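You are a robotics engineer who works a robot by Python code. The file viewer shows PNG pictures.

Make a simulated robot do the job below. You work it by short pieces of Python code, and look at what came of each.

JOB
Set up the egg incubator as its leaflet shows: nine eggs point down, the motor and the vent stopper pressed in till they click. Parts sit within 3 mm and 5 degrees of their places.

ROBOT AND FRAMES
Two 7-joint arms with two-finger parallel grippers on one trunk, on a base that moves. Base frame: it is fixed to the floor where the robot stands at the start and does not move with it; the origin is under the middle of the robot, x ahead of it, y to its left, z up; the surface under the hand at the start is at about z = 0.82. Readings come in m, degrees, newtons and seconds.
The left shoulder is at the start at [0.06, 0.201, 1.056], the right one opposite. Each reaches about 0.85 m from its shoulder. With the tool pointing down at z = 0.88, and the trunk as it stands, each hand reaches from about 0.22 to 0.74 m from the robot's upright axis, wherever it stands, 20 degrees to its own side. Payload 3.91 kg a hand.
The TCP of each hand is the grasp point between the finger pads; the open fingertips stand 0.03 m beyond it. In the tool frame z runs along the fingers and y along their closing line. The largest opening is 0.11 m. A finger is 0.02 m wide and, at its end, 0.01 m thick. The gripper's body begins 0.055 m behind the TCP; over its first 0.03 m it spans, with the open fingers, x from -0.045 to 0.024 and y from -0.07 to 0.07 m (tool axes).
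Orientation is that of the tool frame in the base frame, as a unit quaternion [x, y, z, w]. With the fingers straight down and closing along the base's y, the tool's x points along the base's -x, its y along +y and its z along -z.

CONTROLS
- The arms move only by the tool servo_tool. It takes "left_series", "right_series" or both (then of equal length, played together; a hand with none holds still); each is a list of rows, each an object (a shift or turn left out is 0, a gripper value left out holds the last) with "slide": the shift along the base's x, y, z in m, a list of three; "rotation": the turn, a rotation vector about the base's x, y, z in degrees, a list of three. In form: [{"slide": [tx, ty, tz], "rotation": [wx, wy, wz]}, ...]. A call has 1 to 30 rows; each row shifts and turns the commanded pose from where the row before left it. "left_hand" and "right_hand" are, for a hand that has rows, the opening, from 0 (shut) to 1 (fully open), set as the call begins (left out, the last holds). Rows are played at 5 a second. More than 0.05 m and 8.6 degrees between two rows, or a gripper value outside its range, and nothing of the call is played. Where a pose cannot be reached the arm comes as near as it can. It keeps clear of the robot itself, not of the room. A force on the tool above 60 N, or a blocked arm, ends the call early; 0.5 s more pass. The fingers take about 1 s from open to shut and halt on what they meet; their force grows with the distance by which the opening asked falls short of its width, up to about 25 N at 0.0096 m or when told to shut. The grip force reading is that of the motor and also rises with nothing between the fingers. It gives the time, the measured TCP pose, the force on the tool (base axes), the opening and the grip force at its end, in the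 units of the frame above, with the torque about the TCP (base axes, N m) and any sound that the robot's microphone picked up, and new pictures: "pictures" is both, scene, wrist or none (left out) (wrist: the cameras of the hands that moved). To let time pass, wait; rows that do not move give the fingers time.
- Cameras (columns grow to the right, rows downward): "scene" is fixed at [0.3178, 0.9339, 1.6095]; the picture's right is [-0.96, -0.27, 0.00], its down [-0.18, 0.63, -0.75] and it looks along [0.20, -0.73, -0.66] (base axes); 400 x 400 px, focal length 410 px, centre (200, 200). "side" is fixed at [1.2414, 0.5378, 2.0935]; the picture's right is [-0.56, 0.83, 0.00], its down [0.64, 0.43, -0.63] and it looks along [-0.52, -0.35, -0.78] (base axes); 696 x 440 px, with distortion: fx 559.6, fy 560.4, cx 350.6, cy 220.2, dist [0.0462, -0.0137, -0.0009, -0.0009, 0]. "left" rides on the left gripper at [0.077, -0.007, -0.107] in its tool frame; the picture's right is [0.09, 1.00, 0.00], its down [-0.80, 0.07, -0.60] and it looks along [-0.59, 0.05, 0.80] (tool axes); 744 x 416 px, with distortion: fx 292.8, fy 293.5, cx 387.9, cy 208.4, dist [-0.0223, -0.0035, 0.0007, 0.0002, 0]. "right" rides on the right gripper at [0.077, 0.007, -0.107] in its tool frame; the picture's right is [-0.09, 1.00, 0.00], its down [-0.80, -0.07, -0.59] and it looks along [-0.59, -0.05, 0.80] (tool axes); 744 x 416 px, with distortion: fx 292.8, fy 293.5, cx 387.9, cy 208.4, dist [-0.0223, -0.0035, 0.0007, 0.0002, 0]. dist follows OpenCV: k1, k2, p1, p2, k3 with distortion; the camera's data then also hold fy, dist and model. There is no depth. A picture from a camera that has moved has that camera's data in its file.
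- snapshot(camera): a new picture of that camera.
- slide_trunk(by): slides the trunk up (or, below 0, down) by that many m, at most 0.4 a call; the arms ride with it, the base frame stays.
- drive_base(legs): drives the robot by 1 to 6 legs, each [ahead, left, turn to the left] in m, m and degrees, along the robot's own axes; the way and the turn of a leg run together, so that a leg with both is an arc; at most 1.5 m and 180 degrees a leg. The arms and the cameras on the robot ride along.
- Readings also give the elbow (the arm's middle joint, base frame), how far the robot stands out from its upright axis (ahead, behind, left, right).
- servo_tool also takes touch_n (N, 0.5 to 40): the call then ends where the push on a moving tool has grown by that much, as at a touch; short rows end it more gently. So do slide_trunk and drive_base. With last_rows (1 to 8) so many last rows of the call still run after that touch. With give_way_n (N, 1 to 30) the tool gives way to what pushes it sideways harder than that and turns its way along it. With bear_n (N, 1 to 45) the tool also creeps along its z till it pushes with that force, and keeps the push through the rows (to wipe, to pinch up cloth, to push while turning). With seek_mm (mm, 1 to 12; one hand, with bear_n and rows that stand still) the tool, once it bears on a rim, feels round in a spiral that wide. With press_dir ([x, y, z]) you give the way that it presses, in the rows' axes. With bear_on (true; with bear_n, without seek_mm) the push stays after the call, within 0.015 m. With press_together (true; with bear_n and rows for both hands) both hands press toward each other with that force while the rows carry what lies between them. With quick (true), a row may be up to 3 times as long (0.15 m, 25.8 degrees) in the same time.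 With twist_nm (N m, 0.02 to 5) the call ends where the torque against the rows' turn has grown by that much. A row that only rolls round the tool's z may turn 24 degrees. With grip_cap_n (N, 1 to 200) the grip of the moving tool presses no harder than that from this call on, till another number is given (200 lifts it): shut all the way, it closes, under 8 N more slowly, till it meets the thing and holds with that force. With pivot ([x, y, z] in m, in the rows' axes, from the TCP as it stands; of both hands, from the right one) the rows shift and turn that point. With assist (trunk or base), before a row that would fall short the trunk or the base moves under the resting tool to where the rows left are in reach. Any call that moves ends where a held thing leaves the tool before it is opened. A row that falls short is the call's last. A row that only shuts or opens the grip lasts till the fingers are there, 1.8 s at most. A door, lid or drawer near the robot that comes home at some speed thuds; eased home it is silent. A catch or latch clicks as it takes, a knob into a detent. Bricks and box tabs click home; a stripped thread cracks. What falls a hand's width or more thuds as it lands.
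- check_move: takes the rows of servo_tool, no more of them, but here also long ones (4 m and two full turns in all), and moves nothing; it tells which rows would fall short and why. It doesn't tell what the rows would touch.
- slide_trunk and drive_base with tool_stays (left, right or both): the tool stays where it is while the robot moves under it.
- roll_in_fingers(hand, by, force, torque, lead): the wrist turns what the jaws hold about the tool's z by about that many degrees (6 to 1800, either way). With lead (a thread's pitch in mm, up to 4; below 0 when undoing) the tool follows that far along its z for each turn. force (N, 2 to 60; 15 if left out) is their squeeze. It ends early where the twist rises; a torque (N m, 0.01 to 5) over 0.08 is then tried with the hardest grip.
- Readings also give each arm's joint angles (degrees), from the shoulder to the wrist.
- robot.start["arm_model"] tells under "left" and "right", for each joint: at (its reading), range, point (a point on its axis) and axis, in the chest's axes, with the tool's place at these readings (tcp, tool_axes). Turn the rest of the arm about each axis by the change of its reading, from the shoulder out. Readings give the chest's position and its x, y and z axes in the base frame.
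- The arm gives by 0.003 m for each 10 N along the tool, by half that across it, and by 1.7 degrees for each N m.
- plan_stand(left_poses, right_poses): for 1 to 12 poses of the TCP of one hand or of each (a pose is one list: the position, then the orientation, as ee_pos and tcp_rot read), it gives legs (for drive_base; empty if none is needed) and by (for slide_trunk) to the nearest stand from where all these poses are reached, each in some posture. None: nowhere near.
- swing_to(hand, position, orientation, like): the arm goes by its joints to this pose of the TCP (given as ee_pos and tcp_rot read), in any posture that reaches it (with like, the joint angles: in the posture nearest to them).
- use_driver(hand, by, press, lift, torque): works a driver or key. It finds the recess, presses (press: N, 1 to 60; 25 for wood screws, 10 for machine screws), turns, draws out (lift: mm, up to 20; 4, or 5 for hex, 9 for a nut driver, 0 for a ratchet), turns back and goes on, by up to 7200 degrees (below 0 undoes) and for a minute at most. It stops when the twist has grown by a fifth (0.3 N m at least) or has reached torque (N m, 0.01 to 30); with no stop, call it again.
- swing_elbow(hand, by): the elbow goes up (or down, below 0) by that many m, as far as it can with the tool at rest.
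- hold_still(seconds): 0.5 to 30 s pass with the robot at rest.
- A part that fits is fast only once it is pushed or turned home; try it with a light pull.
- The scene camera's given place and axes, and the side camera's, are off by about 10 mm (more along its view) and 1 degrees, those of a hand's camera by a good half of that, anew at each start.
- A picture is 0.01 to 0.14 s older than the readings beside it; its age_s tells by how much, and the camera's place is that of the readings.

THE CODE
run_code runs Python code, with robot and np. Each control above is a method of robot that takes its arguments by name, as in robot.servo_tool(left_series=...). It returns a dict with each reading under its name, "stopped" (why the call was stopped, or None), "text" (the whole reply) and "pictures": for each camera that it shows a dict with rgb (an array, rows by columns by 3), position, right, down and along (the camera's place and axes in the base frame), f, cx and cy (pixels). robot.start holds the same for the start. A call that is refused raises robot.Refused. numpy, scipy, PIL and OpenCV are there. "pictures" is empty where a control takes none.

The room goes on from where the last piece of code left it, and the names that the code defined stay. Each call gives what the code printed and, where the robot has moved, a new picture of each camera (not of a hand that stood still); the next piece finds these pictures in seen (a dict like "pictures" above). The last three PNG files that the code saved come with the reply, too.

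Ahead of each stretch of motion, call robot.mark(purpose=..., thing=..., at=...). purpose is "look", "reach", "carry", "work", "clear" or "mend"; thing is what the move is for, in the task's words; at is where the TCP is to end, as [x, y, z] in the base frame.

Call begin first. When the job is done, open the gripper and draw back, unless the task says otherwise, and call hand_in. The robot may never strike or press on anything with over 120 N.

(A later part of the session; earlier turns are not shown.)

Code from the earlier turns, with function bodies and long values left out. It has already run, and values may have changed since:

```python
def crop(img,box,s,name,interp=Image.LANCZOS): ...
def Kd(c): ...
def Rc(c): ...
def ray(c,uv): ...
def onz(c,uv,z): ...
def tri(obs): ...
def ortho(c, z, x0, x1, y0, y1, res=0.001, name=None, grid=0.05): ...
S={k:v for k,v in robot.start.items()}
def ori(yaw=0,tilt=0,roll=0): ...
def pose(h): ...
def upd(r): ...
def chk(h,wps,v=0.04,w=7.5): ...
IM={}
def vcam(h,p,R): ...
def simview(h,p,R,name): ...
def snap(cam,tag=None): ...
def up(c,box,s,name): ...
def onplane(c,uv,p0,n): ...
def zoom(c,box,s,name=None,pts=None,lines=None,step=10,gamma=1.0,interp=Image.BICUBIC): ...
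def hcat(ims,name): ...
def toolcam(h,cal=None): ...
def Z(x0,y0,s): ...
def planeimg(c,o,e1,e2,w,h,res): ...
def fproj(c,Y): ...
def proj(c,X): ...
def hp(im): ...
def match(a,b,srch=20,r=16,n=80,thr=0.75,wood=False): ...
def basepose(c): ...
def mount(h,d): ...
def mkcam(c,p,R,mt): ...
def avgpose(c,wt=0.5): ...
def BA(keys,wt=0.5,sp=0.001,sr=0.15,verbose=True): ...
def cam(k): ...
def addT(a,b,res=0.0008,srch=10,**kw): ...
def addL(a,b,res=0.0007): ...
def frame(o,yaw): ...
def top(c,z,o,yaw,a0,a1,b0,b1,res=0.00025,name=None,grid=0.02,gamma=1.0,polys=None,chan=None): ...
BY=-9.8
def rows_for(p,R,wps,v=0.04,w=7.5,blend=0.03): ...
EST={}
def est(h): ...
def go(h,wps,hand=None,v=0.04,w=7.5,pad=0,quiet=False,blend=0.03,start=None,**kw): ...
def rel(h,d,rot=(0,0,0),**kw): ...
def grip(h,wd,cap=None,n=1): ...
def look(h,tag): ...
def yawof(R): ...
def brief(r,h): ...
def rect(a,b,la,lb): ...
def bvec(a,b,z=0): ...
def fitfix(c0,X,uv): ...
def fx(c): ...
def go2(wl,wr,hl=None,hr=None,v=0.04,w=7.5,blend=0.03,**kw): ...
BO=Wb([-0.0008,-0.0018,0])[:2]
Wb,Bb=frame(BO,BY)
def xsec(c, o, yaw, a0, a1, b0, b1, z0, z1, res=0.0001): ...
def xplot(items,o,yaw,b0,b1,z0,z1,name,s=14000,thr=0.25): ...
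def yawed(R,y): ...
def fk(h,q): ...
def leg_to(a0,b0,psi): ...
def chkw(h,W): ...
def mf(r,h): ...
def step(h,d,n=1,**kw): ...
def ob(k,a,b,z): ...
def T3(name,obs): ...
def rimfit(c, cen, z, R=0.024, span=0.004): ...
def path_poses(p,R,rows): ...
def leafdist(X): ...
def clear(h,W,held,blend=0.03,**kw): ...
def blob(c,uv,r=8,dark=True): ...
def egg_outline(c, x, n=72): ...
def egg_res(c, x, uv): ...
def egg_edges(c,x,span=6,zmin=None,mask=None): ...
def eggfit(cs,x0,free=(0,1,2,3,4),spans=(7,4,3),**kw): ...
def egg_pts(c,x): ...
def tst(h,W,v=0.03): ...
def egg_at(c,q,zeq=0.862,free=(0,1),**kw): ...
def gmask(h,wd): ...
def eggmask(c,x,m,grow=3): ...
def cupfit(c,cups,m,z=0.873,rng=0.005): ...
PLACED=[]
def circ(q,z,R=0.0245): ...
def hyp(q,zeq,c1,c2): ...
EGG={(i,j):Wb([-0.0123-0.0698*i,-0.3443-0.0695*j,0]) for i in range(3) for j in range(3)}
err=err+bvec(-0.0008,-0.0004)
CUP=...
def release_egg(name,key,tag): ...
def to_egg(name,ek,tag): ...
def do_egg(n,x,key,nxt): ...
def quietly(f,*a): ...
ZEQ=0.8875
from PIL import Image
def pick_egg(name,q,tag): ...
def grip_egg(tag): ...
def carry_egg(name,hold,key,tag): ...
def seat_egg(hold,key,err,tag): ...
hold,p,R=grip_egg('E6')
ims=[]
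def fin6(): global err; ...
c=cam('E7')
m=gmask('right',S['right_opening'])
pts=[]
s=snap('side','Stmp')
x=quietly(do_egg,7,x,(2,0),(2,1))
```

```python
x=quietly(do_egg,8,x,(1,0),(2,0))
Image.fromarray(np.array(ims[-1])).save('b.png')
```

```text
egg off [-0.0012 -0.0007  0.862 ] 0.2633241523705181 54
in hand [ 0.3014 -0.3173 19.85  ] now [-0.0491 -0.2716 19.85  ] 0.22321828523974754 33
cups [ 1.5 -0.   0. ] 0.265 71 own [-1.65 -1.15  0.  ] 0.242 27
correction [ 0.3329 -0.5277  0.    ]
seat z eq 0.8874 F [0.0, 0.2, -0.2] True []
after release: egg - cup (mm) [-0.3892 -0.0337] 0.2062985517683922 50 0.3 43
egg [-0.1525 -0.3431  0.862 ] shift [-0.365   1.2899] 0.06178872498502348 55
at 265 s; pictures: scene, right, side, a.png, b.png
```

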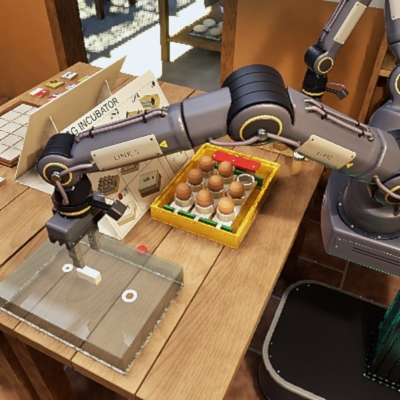

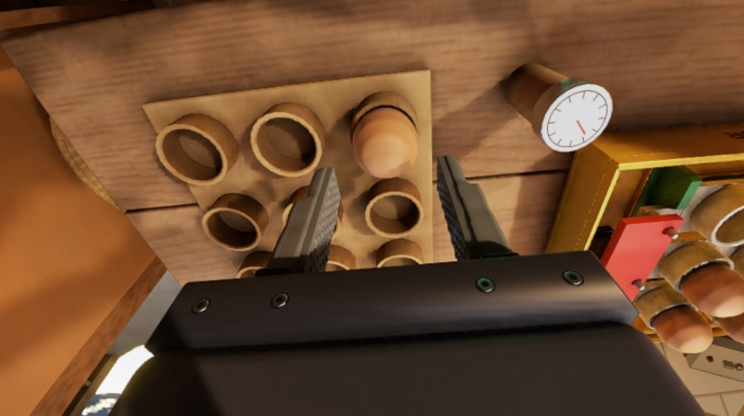

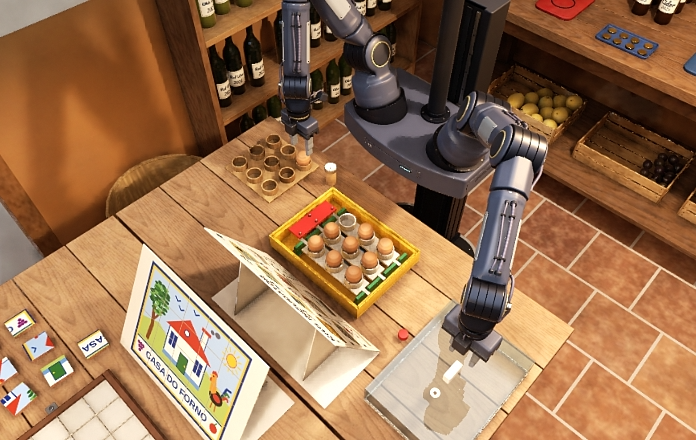

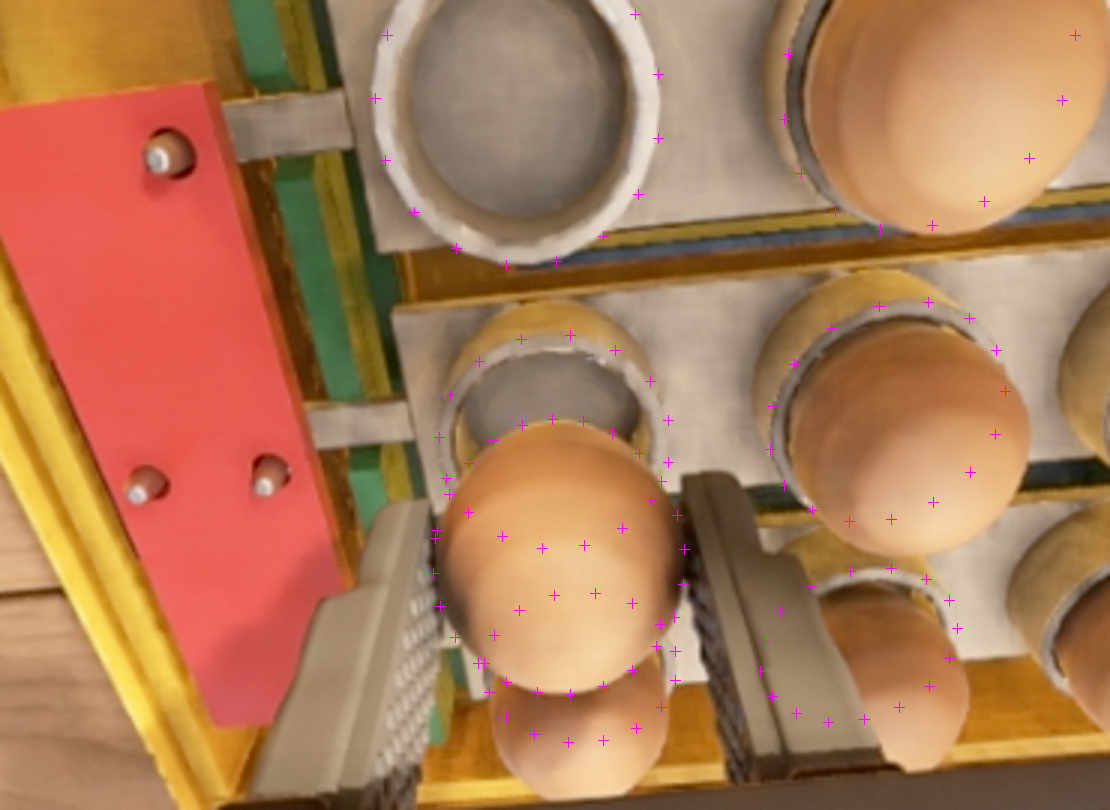

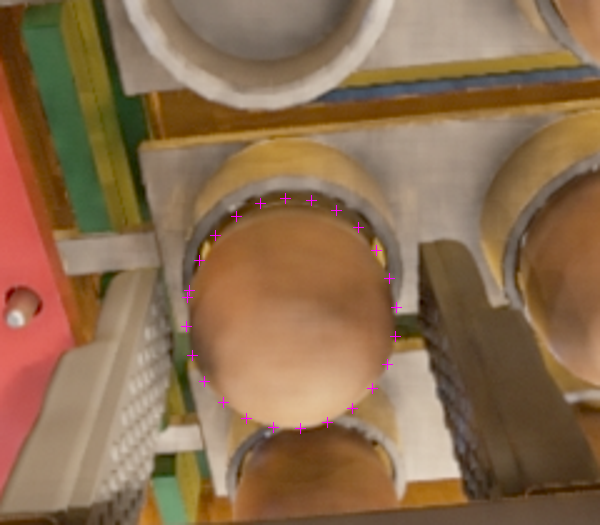

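```python
quietly(do_egg,9,x,(0,0),None)
Image.fromarray(np.array(ims[-1])).save('b.png')
print(PLACED)
```

```text
egg off [-0.0003  0.0004  0.862 ] 0.2100452730602767 54
in hand [-0.1644 -0.1096 20.8813] now [-0.4403 -0.3087 20.8831] 0.11881217909721586 32
cups [-0.  -0.3  0. ] 0.274 26 own [-0. -0.  0.] 0.275 27
correction [ 0.3995 -0.8013  0.    ]
seat z eq 0.8884 F [-0.3, 0.4, -0.3] True []

Traceback (most recent call last):
  File "code79", line 10, in release_egg
    d,s,n1=cupfit(c,[CUP[k] for k in nb],m); print('after release: egg - cup (mm)',(Bb(x[:3])-Bb(CUP[key]+d))[:2]*1e3,e,n_,round(s,2),n1)
           ~~~~~~^^^^^^^^^^^^^^^^^^^^^^^^^^
  File "code76", line 21, in cupfit
    G=[best+[i,j] for i in np.arange(-r_,r_+1e-9,st) for j in np.arange(-r_,r_+1e-9,st)]; s=[sc(d) for d in G]; best=G[int(np.argmax(s))]
                                                                                             ~~^^^
  File "code76", line 18, in sc
    D=C+[d[0],d[1],0]; return np.mean(np.minimum(np.abs(I(D+0.0238*UU)-I(D+0.0252*UU)),0.15)+np.minimum(np.abs(I(D+0.0212*UU)-I(D+0.0198*UU)),0.15))
                                                        ~^^^^^^^^^^^^^
  File "code76", line 16, in I
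    def I(X): q=proj(c,X).astype(np.float32); return cv2.remap(g,q[None,:,0],q[None,:,1],cv2.INTER_LINEAR)[0]
                                                     ~~~~~~~~~^^^^^^^^^^^^^^^^^^^^^^^^^^^^^^^^^^^^^^^^^^^^
cv2.error: OpenCV(4.12.0) /io/opencv/modules/imgproc/src/imgwarp.cpp:1703: error: (-215:Assertion failed) !_map1.empty() in function 'remap'
at 273 s; pictures: scene, right, side, a.png
```

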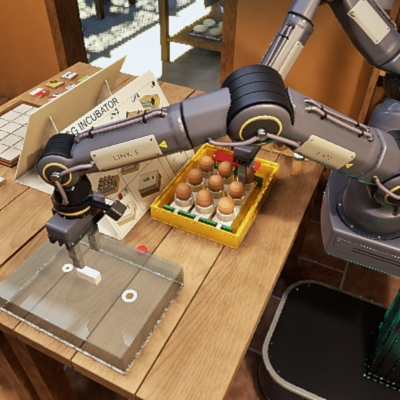

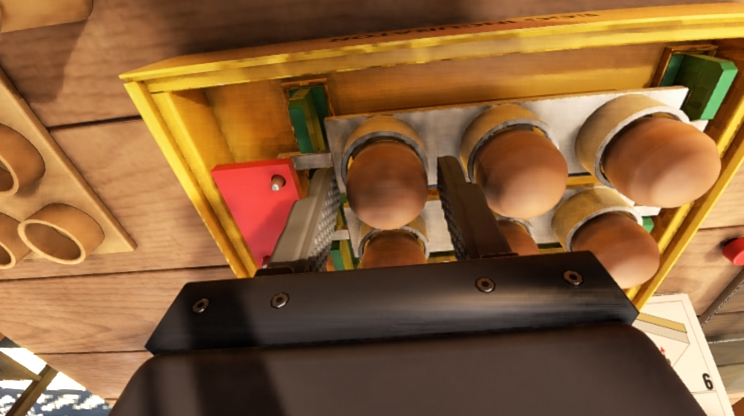

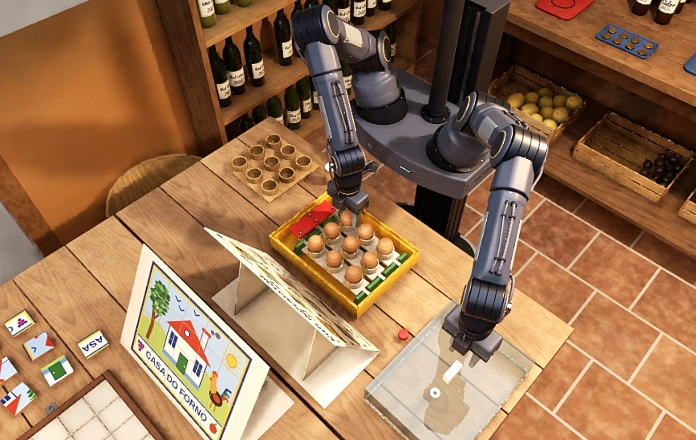

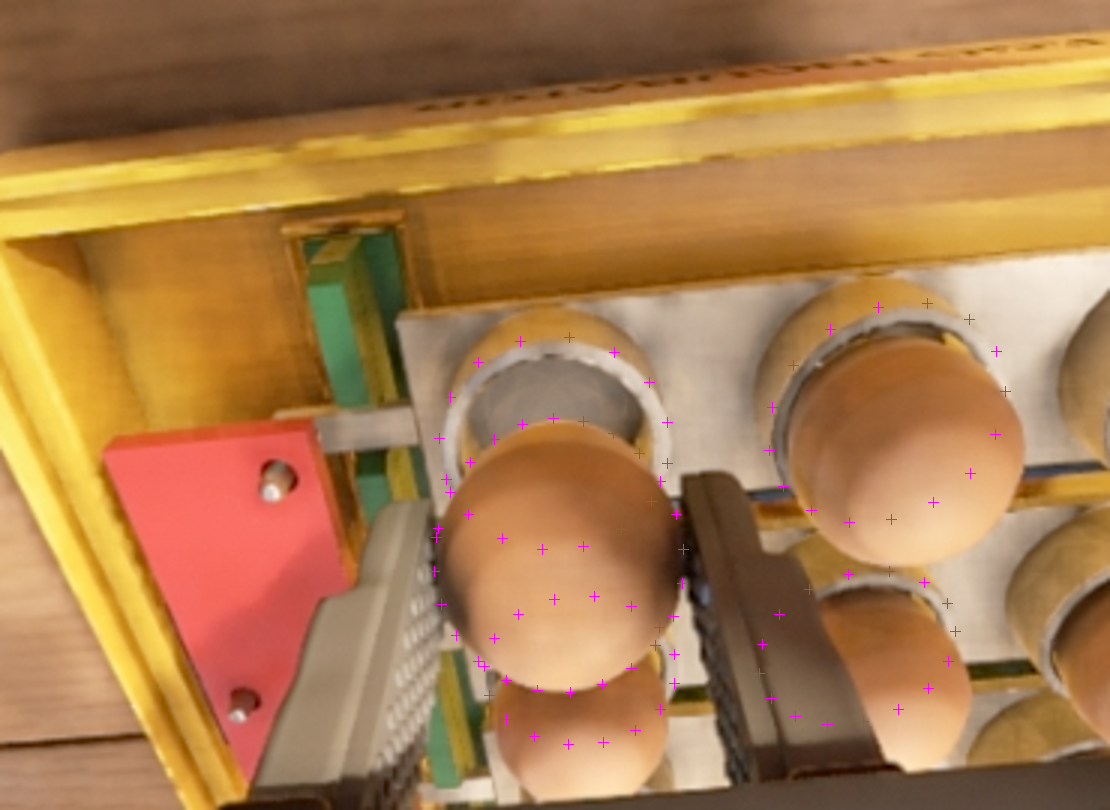

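```python
PLACED.append((0,0))
print(list(IM.keys()))
```

```text
['sc0', 'ri0', 'le0', 'si0', 'L1', 'L2', 'L3', 'L4', 'L5', 'si1', 'sc1', 'L5b', 'L6', 'L7', 'L8', 'L9', 'L10', 'L11', 'L12', 'R1', 'R2', 'R3', 'R4', 'R5', 'R6', 'R7', 'R8', 'R9', 'R10', 'L13', 'R11', 'R12', 'R13', 'R14', 'R15', 'R16', 'R17', 'si2', 'sc2', 'R18', 'R19', 'L14', 'L15', 'L16', 'L17', 'R20', 'L18', 'L19', 'L20', 'L21', 'R21', 'L22', 'R22', 'L23', 'R23', 'R24', 'si3', 'sc3', 'R25', 'si4', 'R26', 'R27', 'R28', 'R29', 'R30', 'R31', 'R32', 'L24', 'L25', 'L26', 'L27', 'L28', 'L29', 'L30', 'L31', 'L32', 'L33', 'si5', 'sc5', 'L34', 'L35', 'L36', 'R33', 'E1a', 'E1b', 'E1c', 'si6', 'sc6', 'E1d', 'E1e', 'E2', 'E2a', 'E2b', 'E2c', 'E2d', 'E2e', 'E3', 'E3a', 'E3b', 'E3c', 'E3d', 'E3e', 'E4', 'E4a', 'E4b', 'E4c', 'E4d', 'E4e', 'E5', 'E5a', 'E5b', 'E5c', 'E5d', 'E5e', 'E6', 'E6a', 'Rtmp', 'E6b', 'E6c', 'E6d', 'E6e', 'E7', 'Stmp', 'E7a', 'E7b', 'E7c', 'E7d', 'E7e', 'E8', 'E8a', 'E8b', 'E8c', 'E8d', 'E8e', 'E9', 'E9a', 'E9b', 'E9c', 'E9d', 'E9e']
at 273 s; pictures: none, as the robot has not moved
```

```python
e=np.array([0.301-0.152,1.086-0.82]); e/=np.linalg.norm(e)
def leafimg(c,b0,b1,s0,s1,res=0.0002,gamma=1):
    o=Wb([0.152+e[0]*s1,b1,0.82+e[1]*s1]); im,_,_=planeimg(c,o,bvec(0,-1,0),-bvec(e[0],0,e[1]),int((b1-b0)/res),int((s1-s0)/res),res)
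    return Image.fromarray((255*(im/255.)**gamma).astype(np.uint8))
L=[leafimg(cam(t),-0.18,-0.0,0.0,0.12,0.0003) for t in ['R30','R31','E7c']]
hcat(L,'a.png')
L=[leafimg(cam(t),-0.18,-0.0,0.0,0.12,0.0003,g) for t,g in [('L21',2),('E7d',1),('E1c',1)]]
hcat(L,'b.png')
L=[top(cam(t),0.888,BO,BY,-0.195,-0.14,-0.268,-0.212,0.0001,grid=0.01) for t in ['E8','E9']]
hcat(L,'c.png')
```

```text
at 273 s; pictures: a.png, b.png, c.png
```

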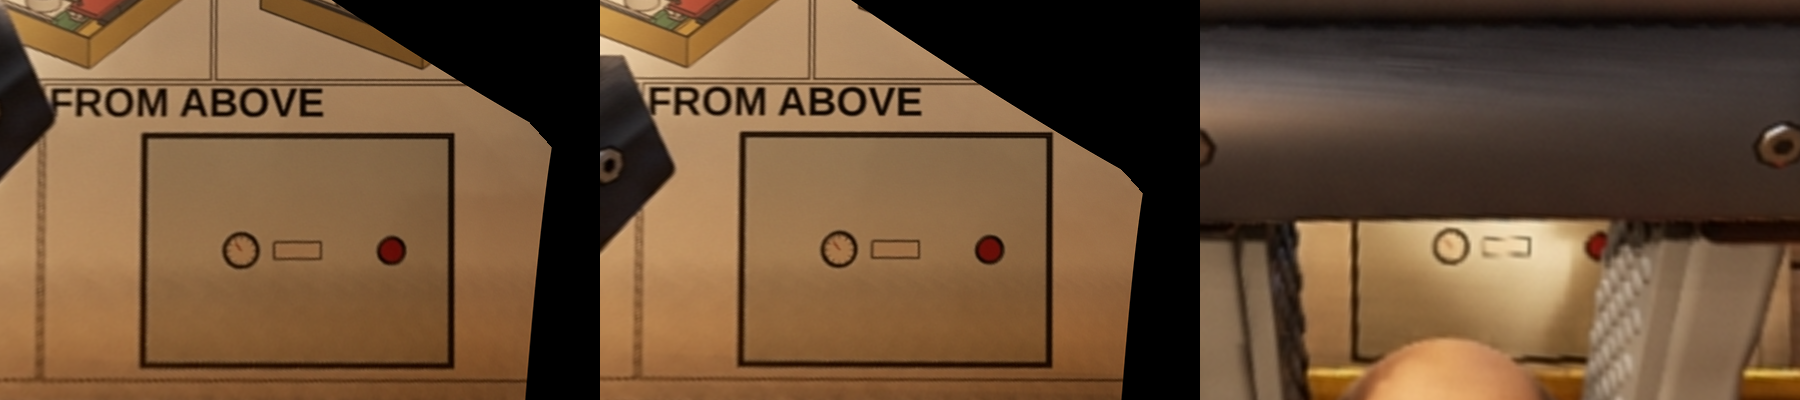

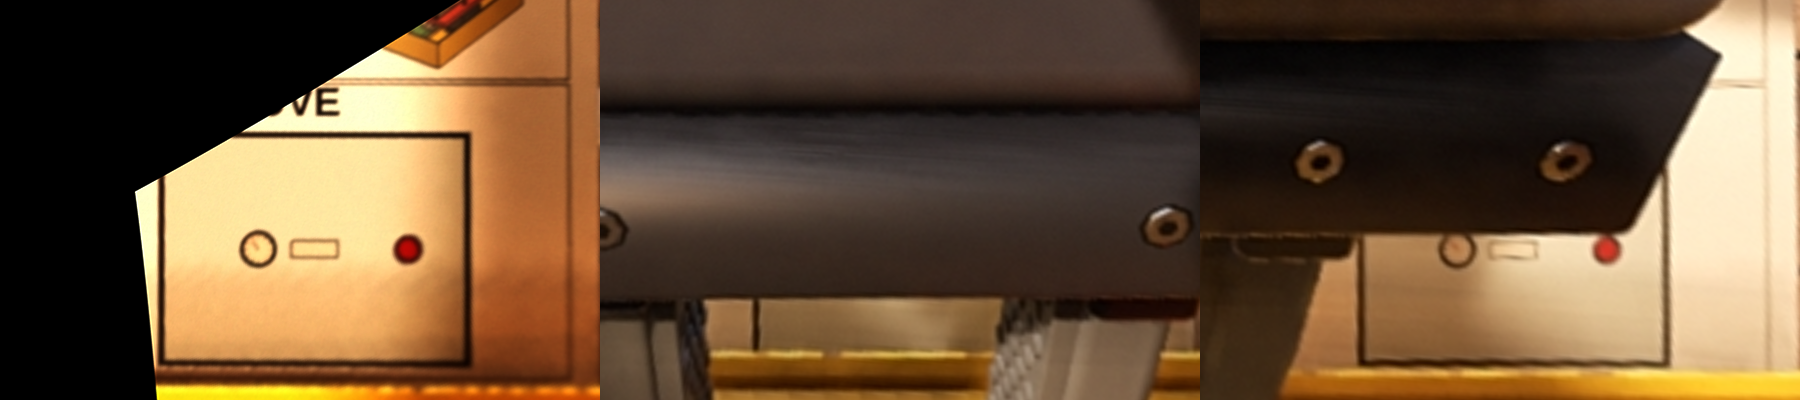

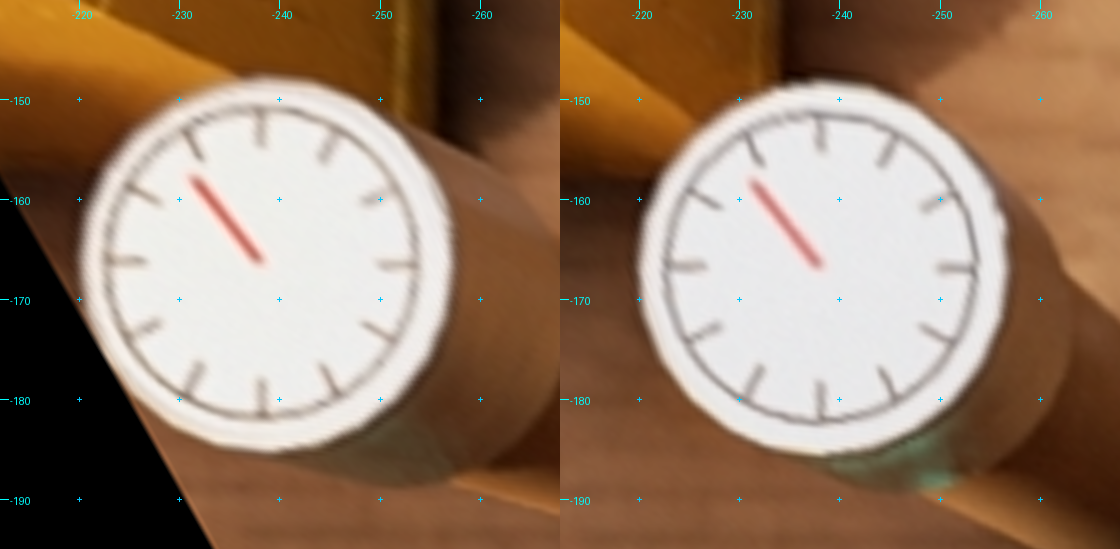

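```python
c=look('left','L37')
zoom(c,(0,0,744,416),2,'a.png',gamma=2.0,step=0)
top(c,0.887,BO,BY,-0.08,0.20,0.27,0.57,0.0003,'b.png',gamma=2.0)
print(S['left_opening'],Bb(EST['left'][0]),Bb(c['position']))
```

```text
L37 est [0.6684 0.461  1.    ] read [0.6685 0.4616 0.9995] yaw -9.87 z [ 0.0033 -0.0004 -1.    ]
0.0401 [0.0909 0.42   1.    ] [0.0195 0.4104 1.098 ]
at 273 s; pictures: a.png, b.png
```

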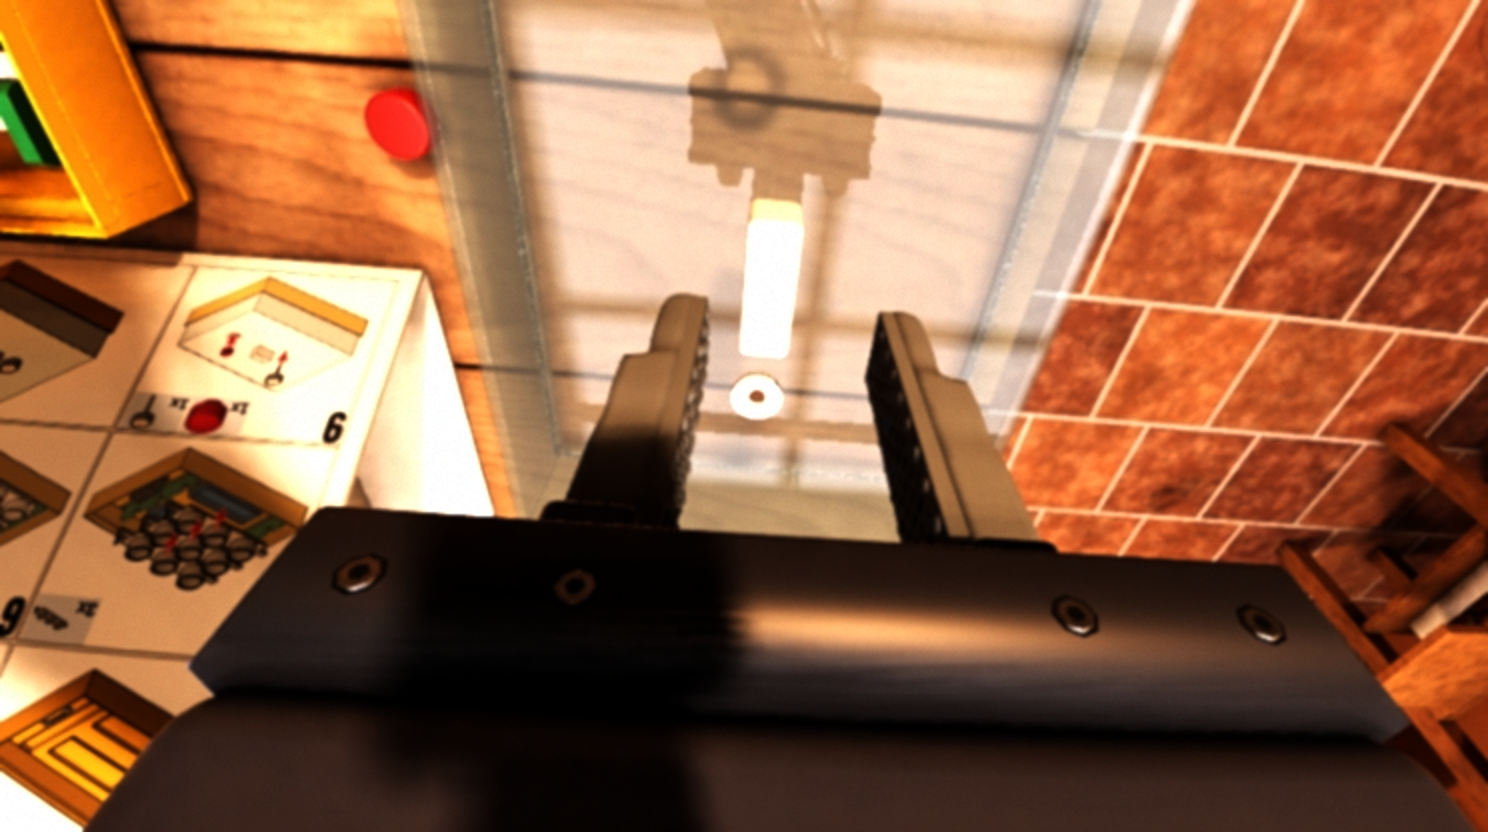

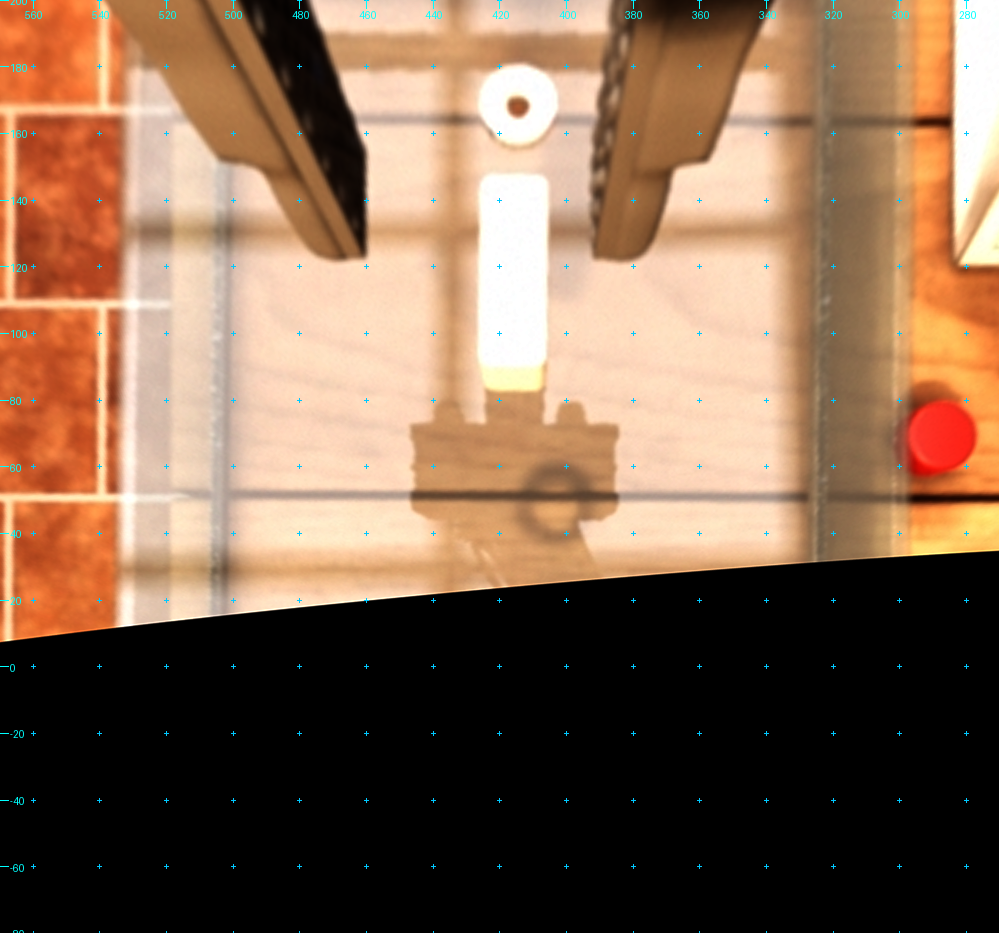

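```python
c=cam('E9e'); m=gmask('right',0.054)
XS={}
for k in [(0,0),(0,1),(0,2)]:
    xx,e_,n_=egg_at(c,CUP[k],zeq=ZEQ,mask=m,spans=(5,3)); XS[k]=xx; print(k,(Bb(xx[:3])-Bb(CUP[k]))[:2]*1e3,e_,n_)
zoom(c,(100,0,744,280),2.5,'a.png',gamma=0.7,step=0,pts=np.concatenate([egg_pts(c,v) for v in XS.values()]))
top(c,0.870,BO,BY,-0.14,-0.02,-0.21,0.16,0.00022,'b.png',grid=0.01,gamma=0.8)
pr,Rr=est('right')
WR=[(pr+[0,0,0.07],Rr,0.025),(Wb([-0.17,-0.295,0.975]),ori(BY),0.045)]
tst('right',WR)
HL=Wb([0.1085,0.4155,0.9195])
def lidpts():
    u=np.linspace(-1,1,9); P_=[]
    for z in (0.0995,0.0325):
        P_+=[(0.16*s,0.118*t,z) for s in u for t in (-1,1)]+[(0.16*s,0.118*t,z) for s in (-1,1) for t in u]
    return np.array(P_)
LP=lidpts()
WL=[(HL+[0,0,0.075],ori(BY),0.02),(Wb([0.0,0.37,1.035]),ori(BY+22),0.035),(Wb([-0.012,0.17,1.04]),ori(BY+75),0.04),(Wb([-0.001,-0.0235,1.035]),ori(BY+89.8),0.035),(Wb([-0.001,-0.0235,0.982]),ori(BY+89.8),0.018)]
sv=EST['left']; EST['left']=(HL,ori(BY)); clear('left',WL,LP,blend=0.04,w=6); EST['left']=sv
chkw('left',[(HL,ori(BY))]+WL+[(Wb([-0.001,-0.0235,0.955]),ori(BY+89.8))])
```

```text
(0, 0) [0.573  0.6597] 0.2403228425166832 53
(0, 1) [ 0.4615 -2.0276] 0.15674568623099677 34
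(0, 2) [ 0.6422 -0.9447] 0.15156279922811777 44
right 8 every row is in reach
rows 24 leaflet clearance held 0.047 gripper 0.119
left left hand would fall short: row 9, 10 (row 9: the arm would meet the other arm; short by 0.01 m and 1.0 degrees; the last pose is in reach with the trunk moved by -0.15 m; with assist the robot looks for a place from which the rows are in reach)
at 273 s; pictures: scene, side, a.png, b.png
```

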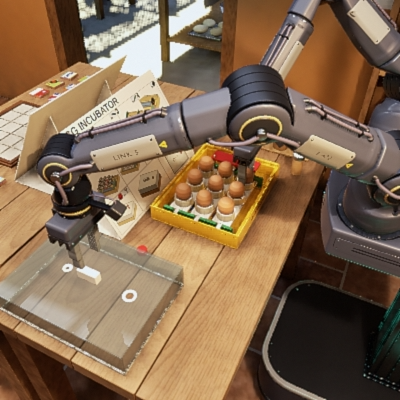

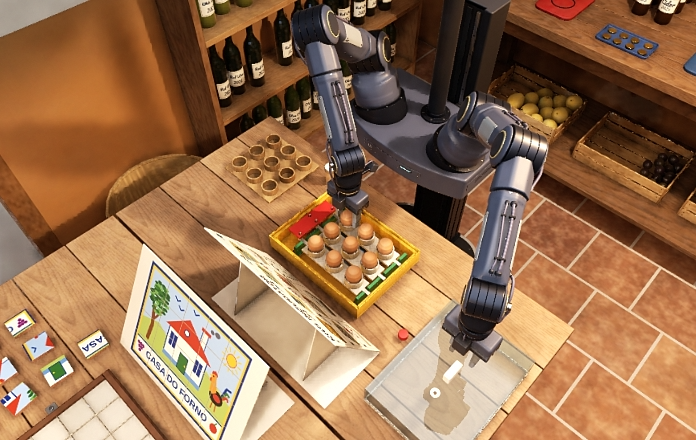

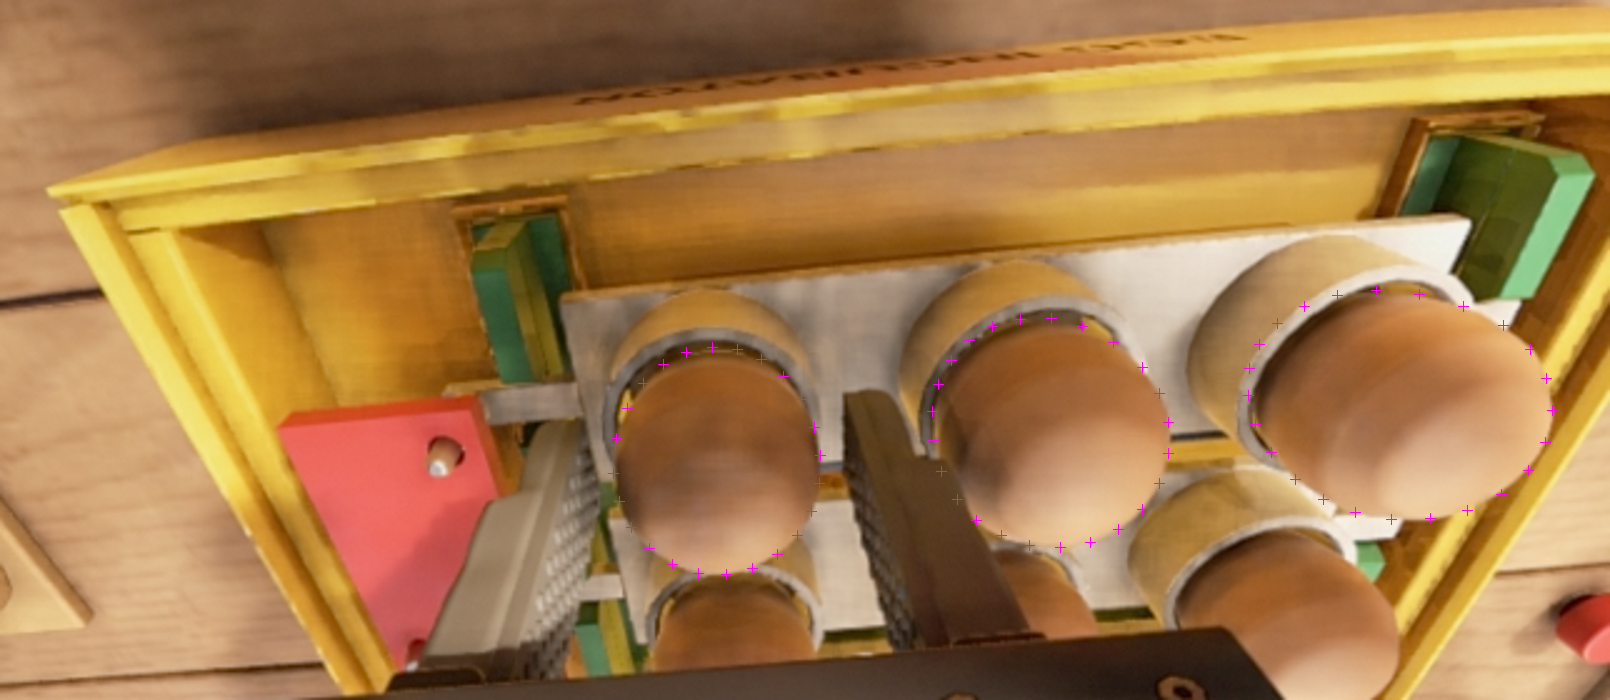

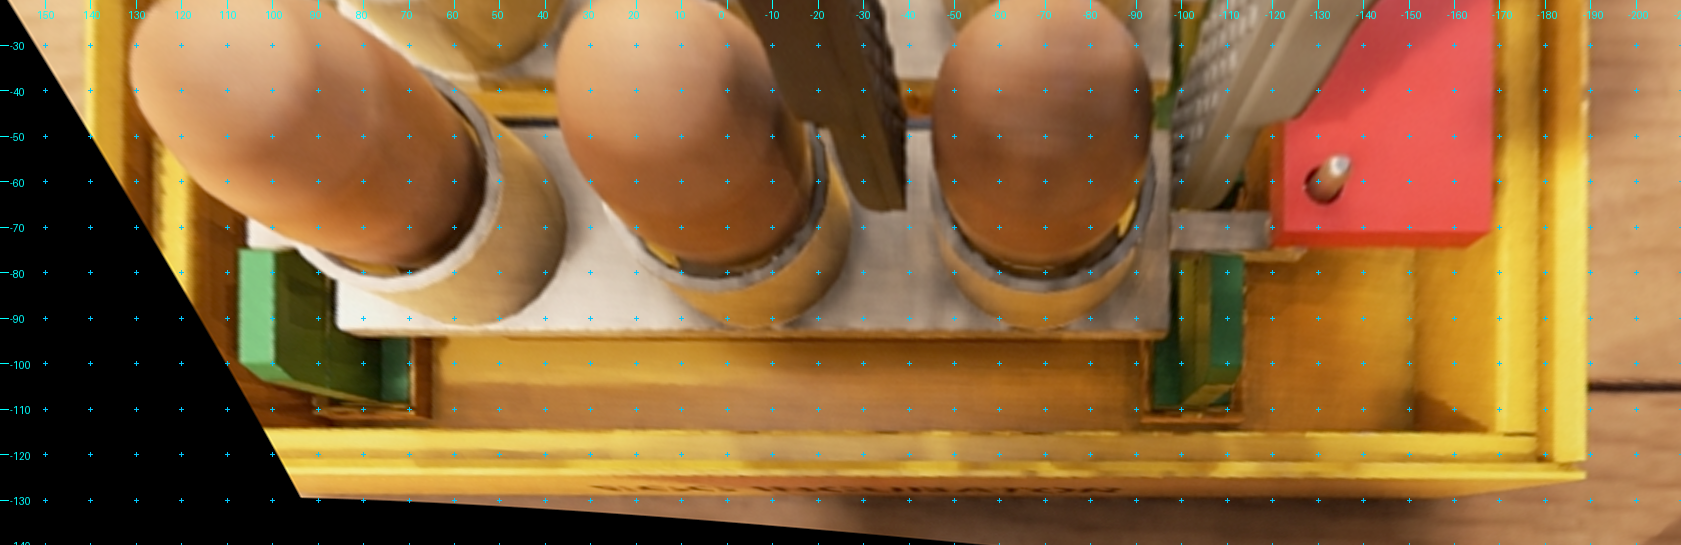

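```python
robot.mark(purpose='clear',thing='egg 9',at=Wb([-0.17,-0.295,0.975]).tolist())
r=go('right',WR,blend=0.025)
c=look('right','R40')
zoom(c,(300,0,744,300),3,'a.png',gamma=0.8,step=0)
chkw('left',[(HL,ori(BY))]+WL+[(Wb([-0.001,-0.0235,0.955]),ori(BY+89.8))])
```

```text
right t=275.5 pos [ 0.2896 -0.1985  0.9765] yaw -9.8 z [ 0.0038 -0.0023 -1.    ] F [-0.2, -0.2, 0.0] T [-0.01, 0.0, -0.01] open 0.0535 gf 0.1 stop None
R40 est [ 0.2894 -0.1986  0.9763] read [ 0.2896 -0.1985  0.9765] yaw -9.70 z [ 0.003  -0.0027 -1.    ]
left every row is in reach
at 276 s; pictures: scene, right, side, a.png
```

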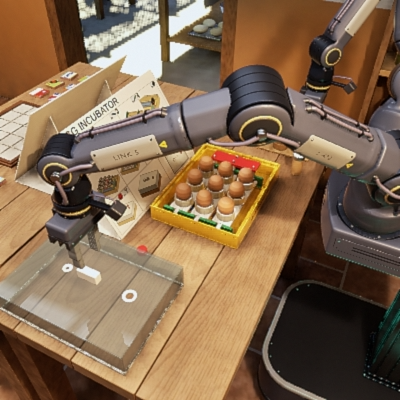

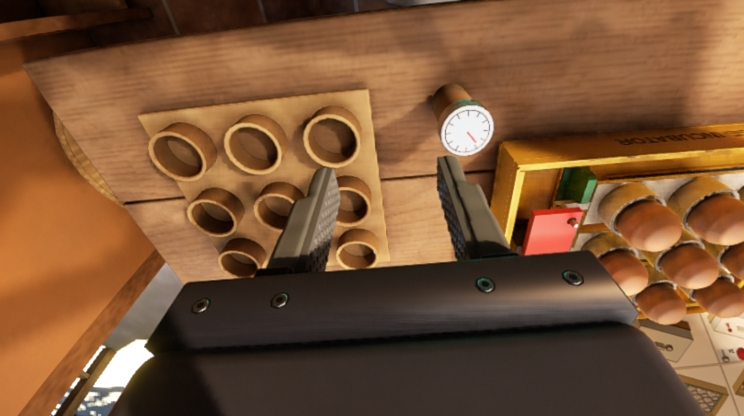

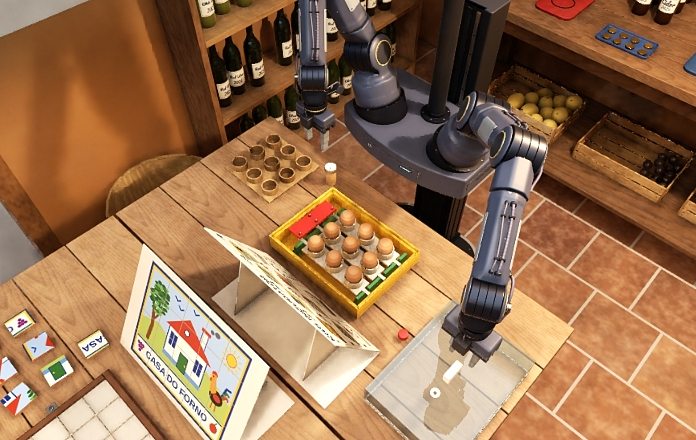

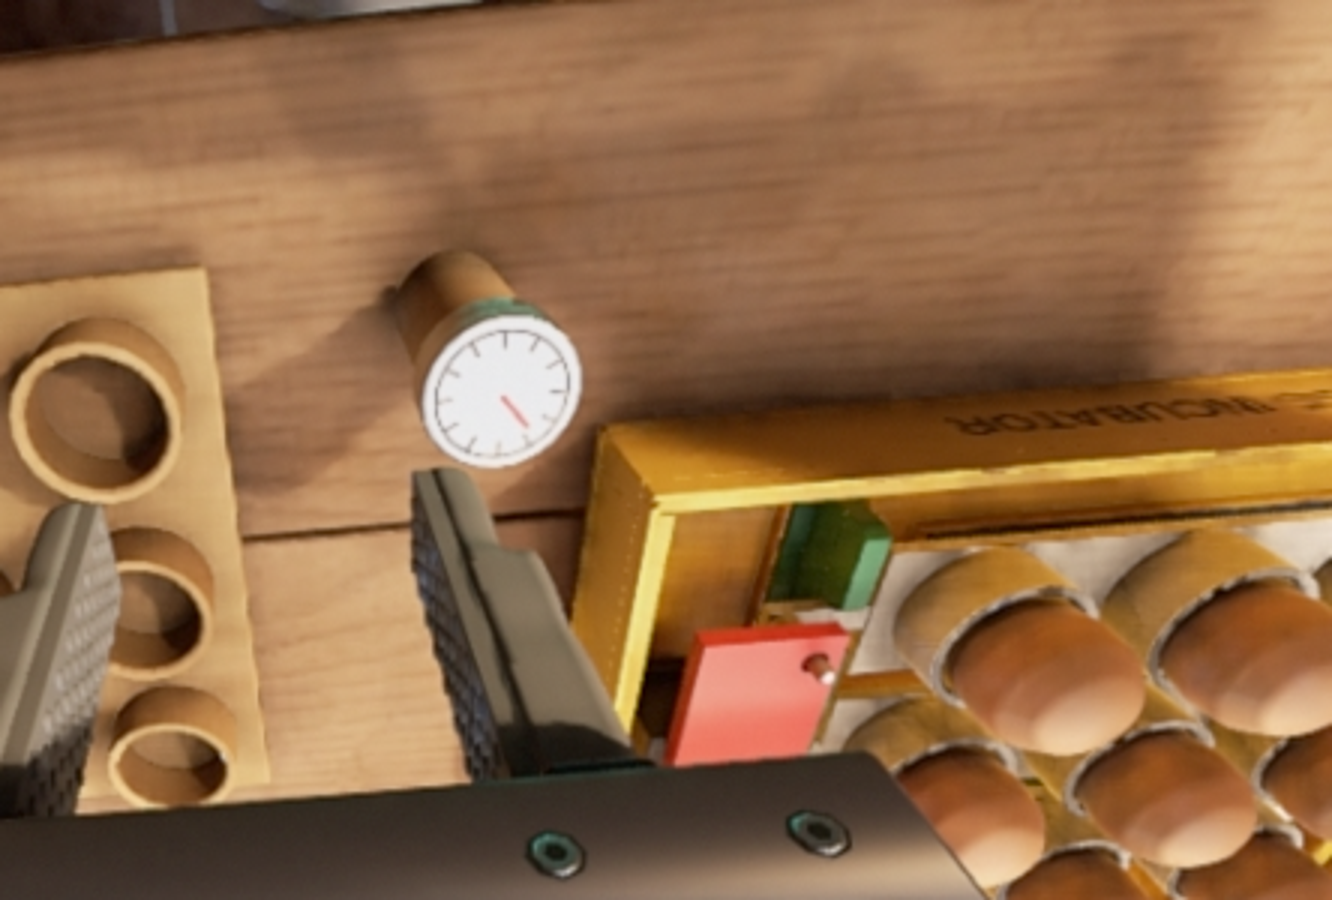

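```python
robot.mark(purpose='reach',thing='lid',at=HL.tolist())
r=go('left',[(HL+[0,0,0.04],ori(BY),0.025),(HL+[0,0,0.012],ori(BY),0.015)],blend=0.015)
c=look('left','L38')
zoom(c,(0,0,744,300),2.4,'a.png',gamma=2.0,step=0)
a_=top(cam('L37'),0.887,BO,BY,0.06,0.20,0.38,0.45,0.00015,gamma=2.5,grid=0.01)
b_=top(c,0.887,BO,BY,0.06,0.20,0.38,0.45,0.00015,gamma=2.5,grid=0.01)
hcat([a_,b_],'b.png'); print(Bb(c['position']),Bb(EST['left'][0]))
top(c,0.887,BO,BY,0.03,0.30,0.27,0.57,0.0003,'c.png',gamma=2.0)
```

```text
left t=277.4 pos [0.6852 0.4511 0.9327] yaw -9.9 z [ 0.004  -0.0003 -1.    ] F [0.7, 0.3, -0.2] T [0.01, 0.0, -0.02] open 0.0401 gf 0.0 stop None
L38 est [0.6849 0.4517 0.9323] read [0.6852 0.4511 0.9327] yaw -9.87 z [ 0.0038 -0.0002 -1.    ]
[0.0373 0.404  1.0303] [0.1087 0.4136 0.9323]
at 277 s; pictures: scene, left, side, a.png, b.png, c.png
```

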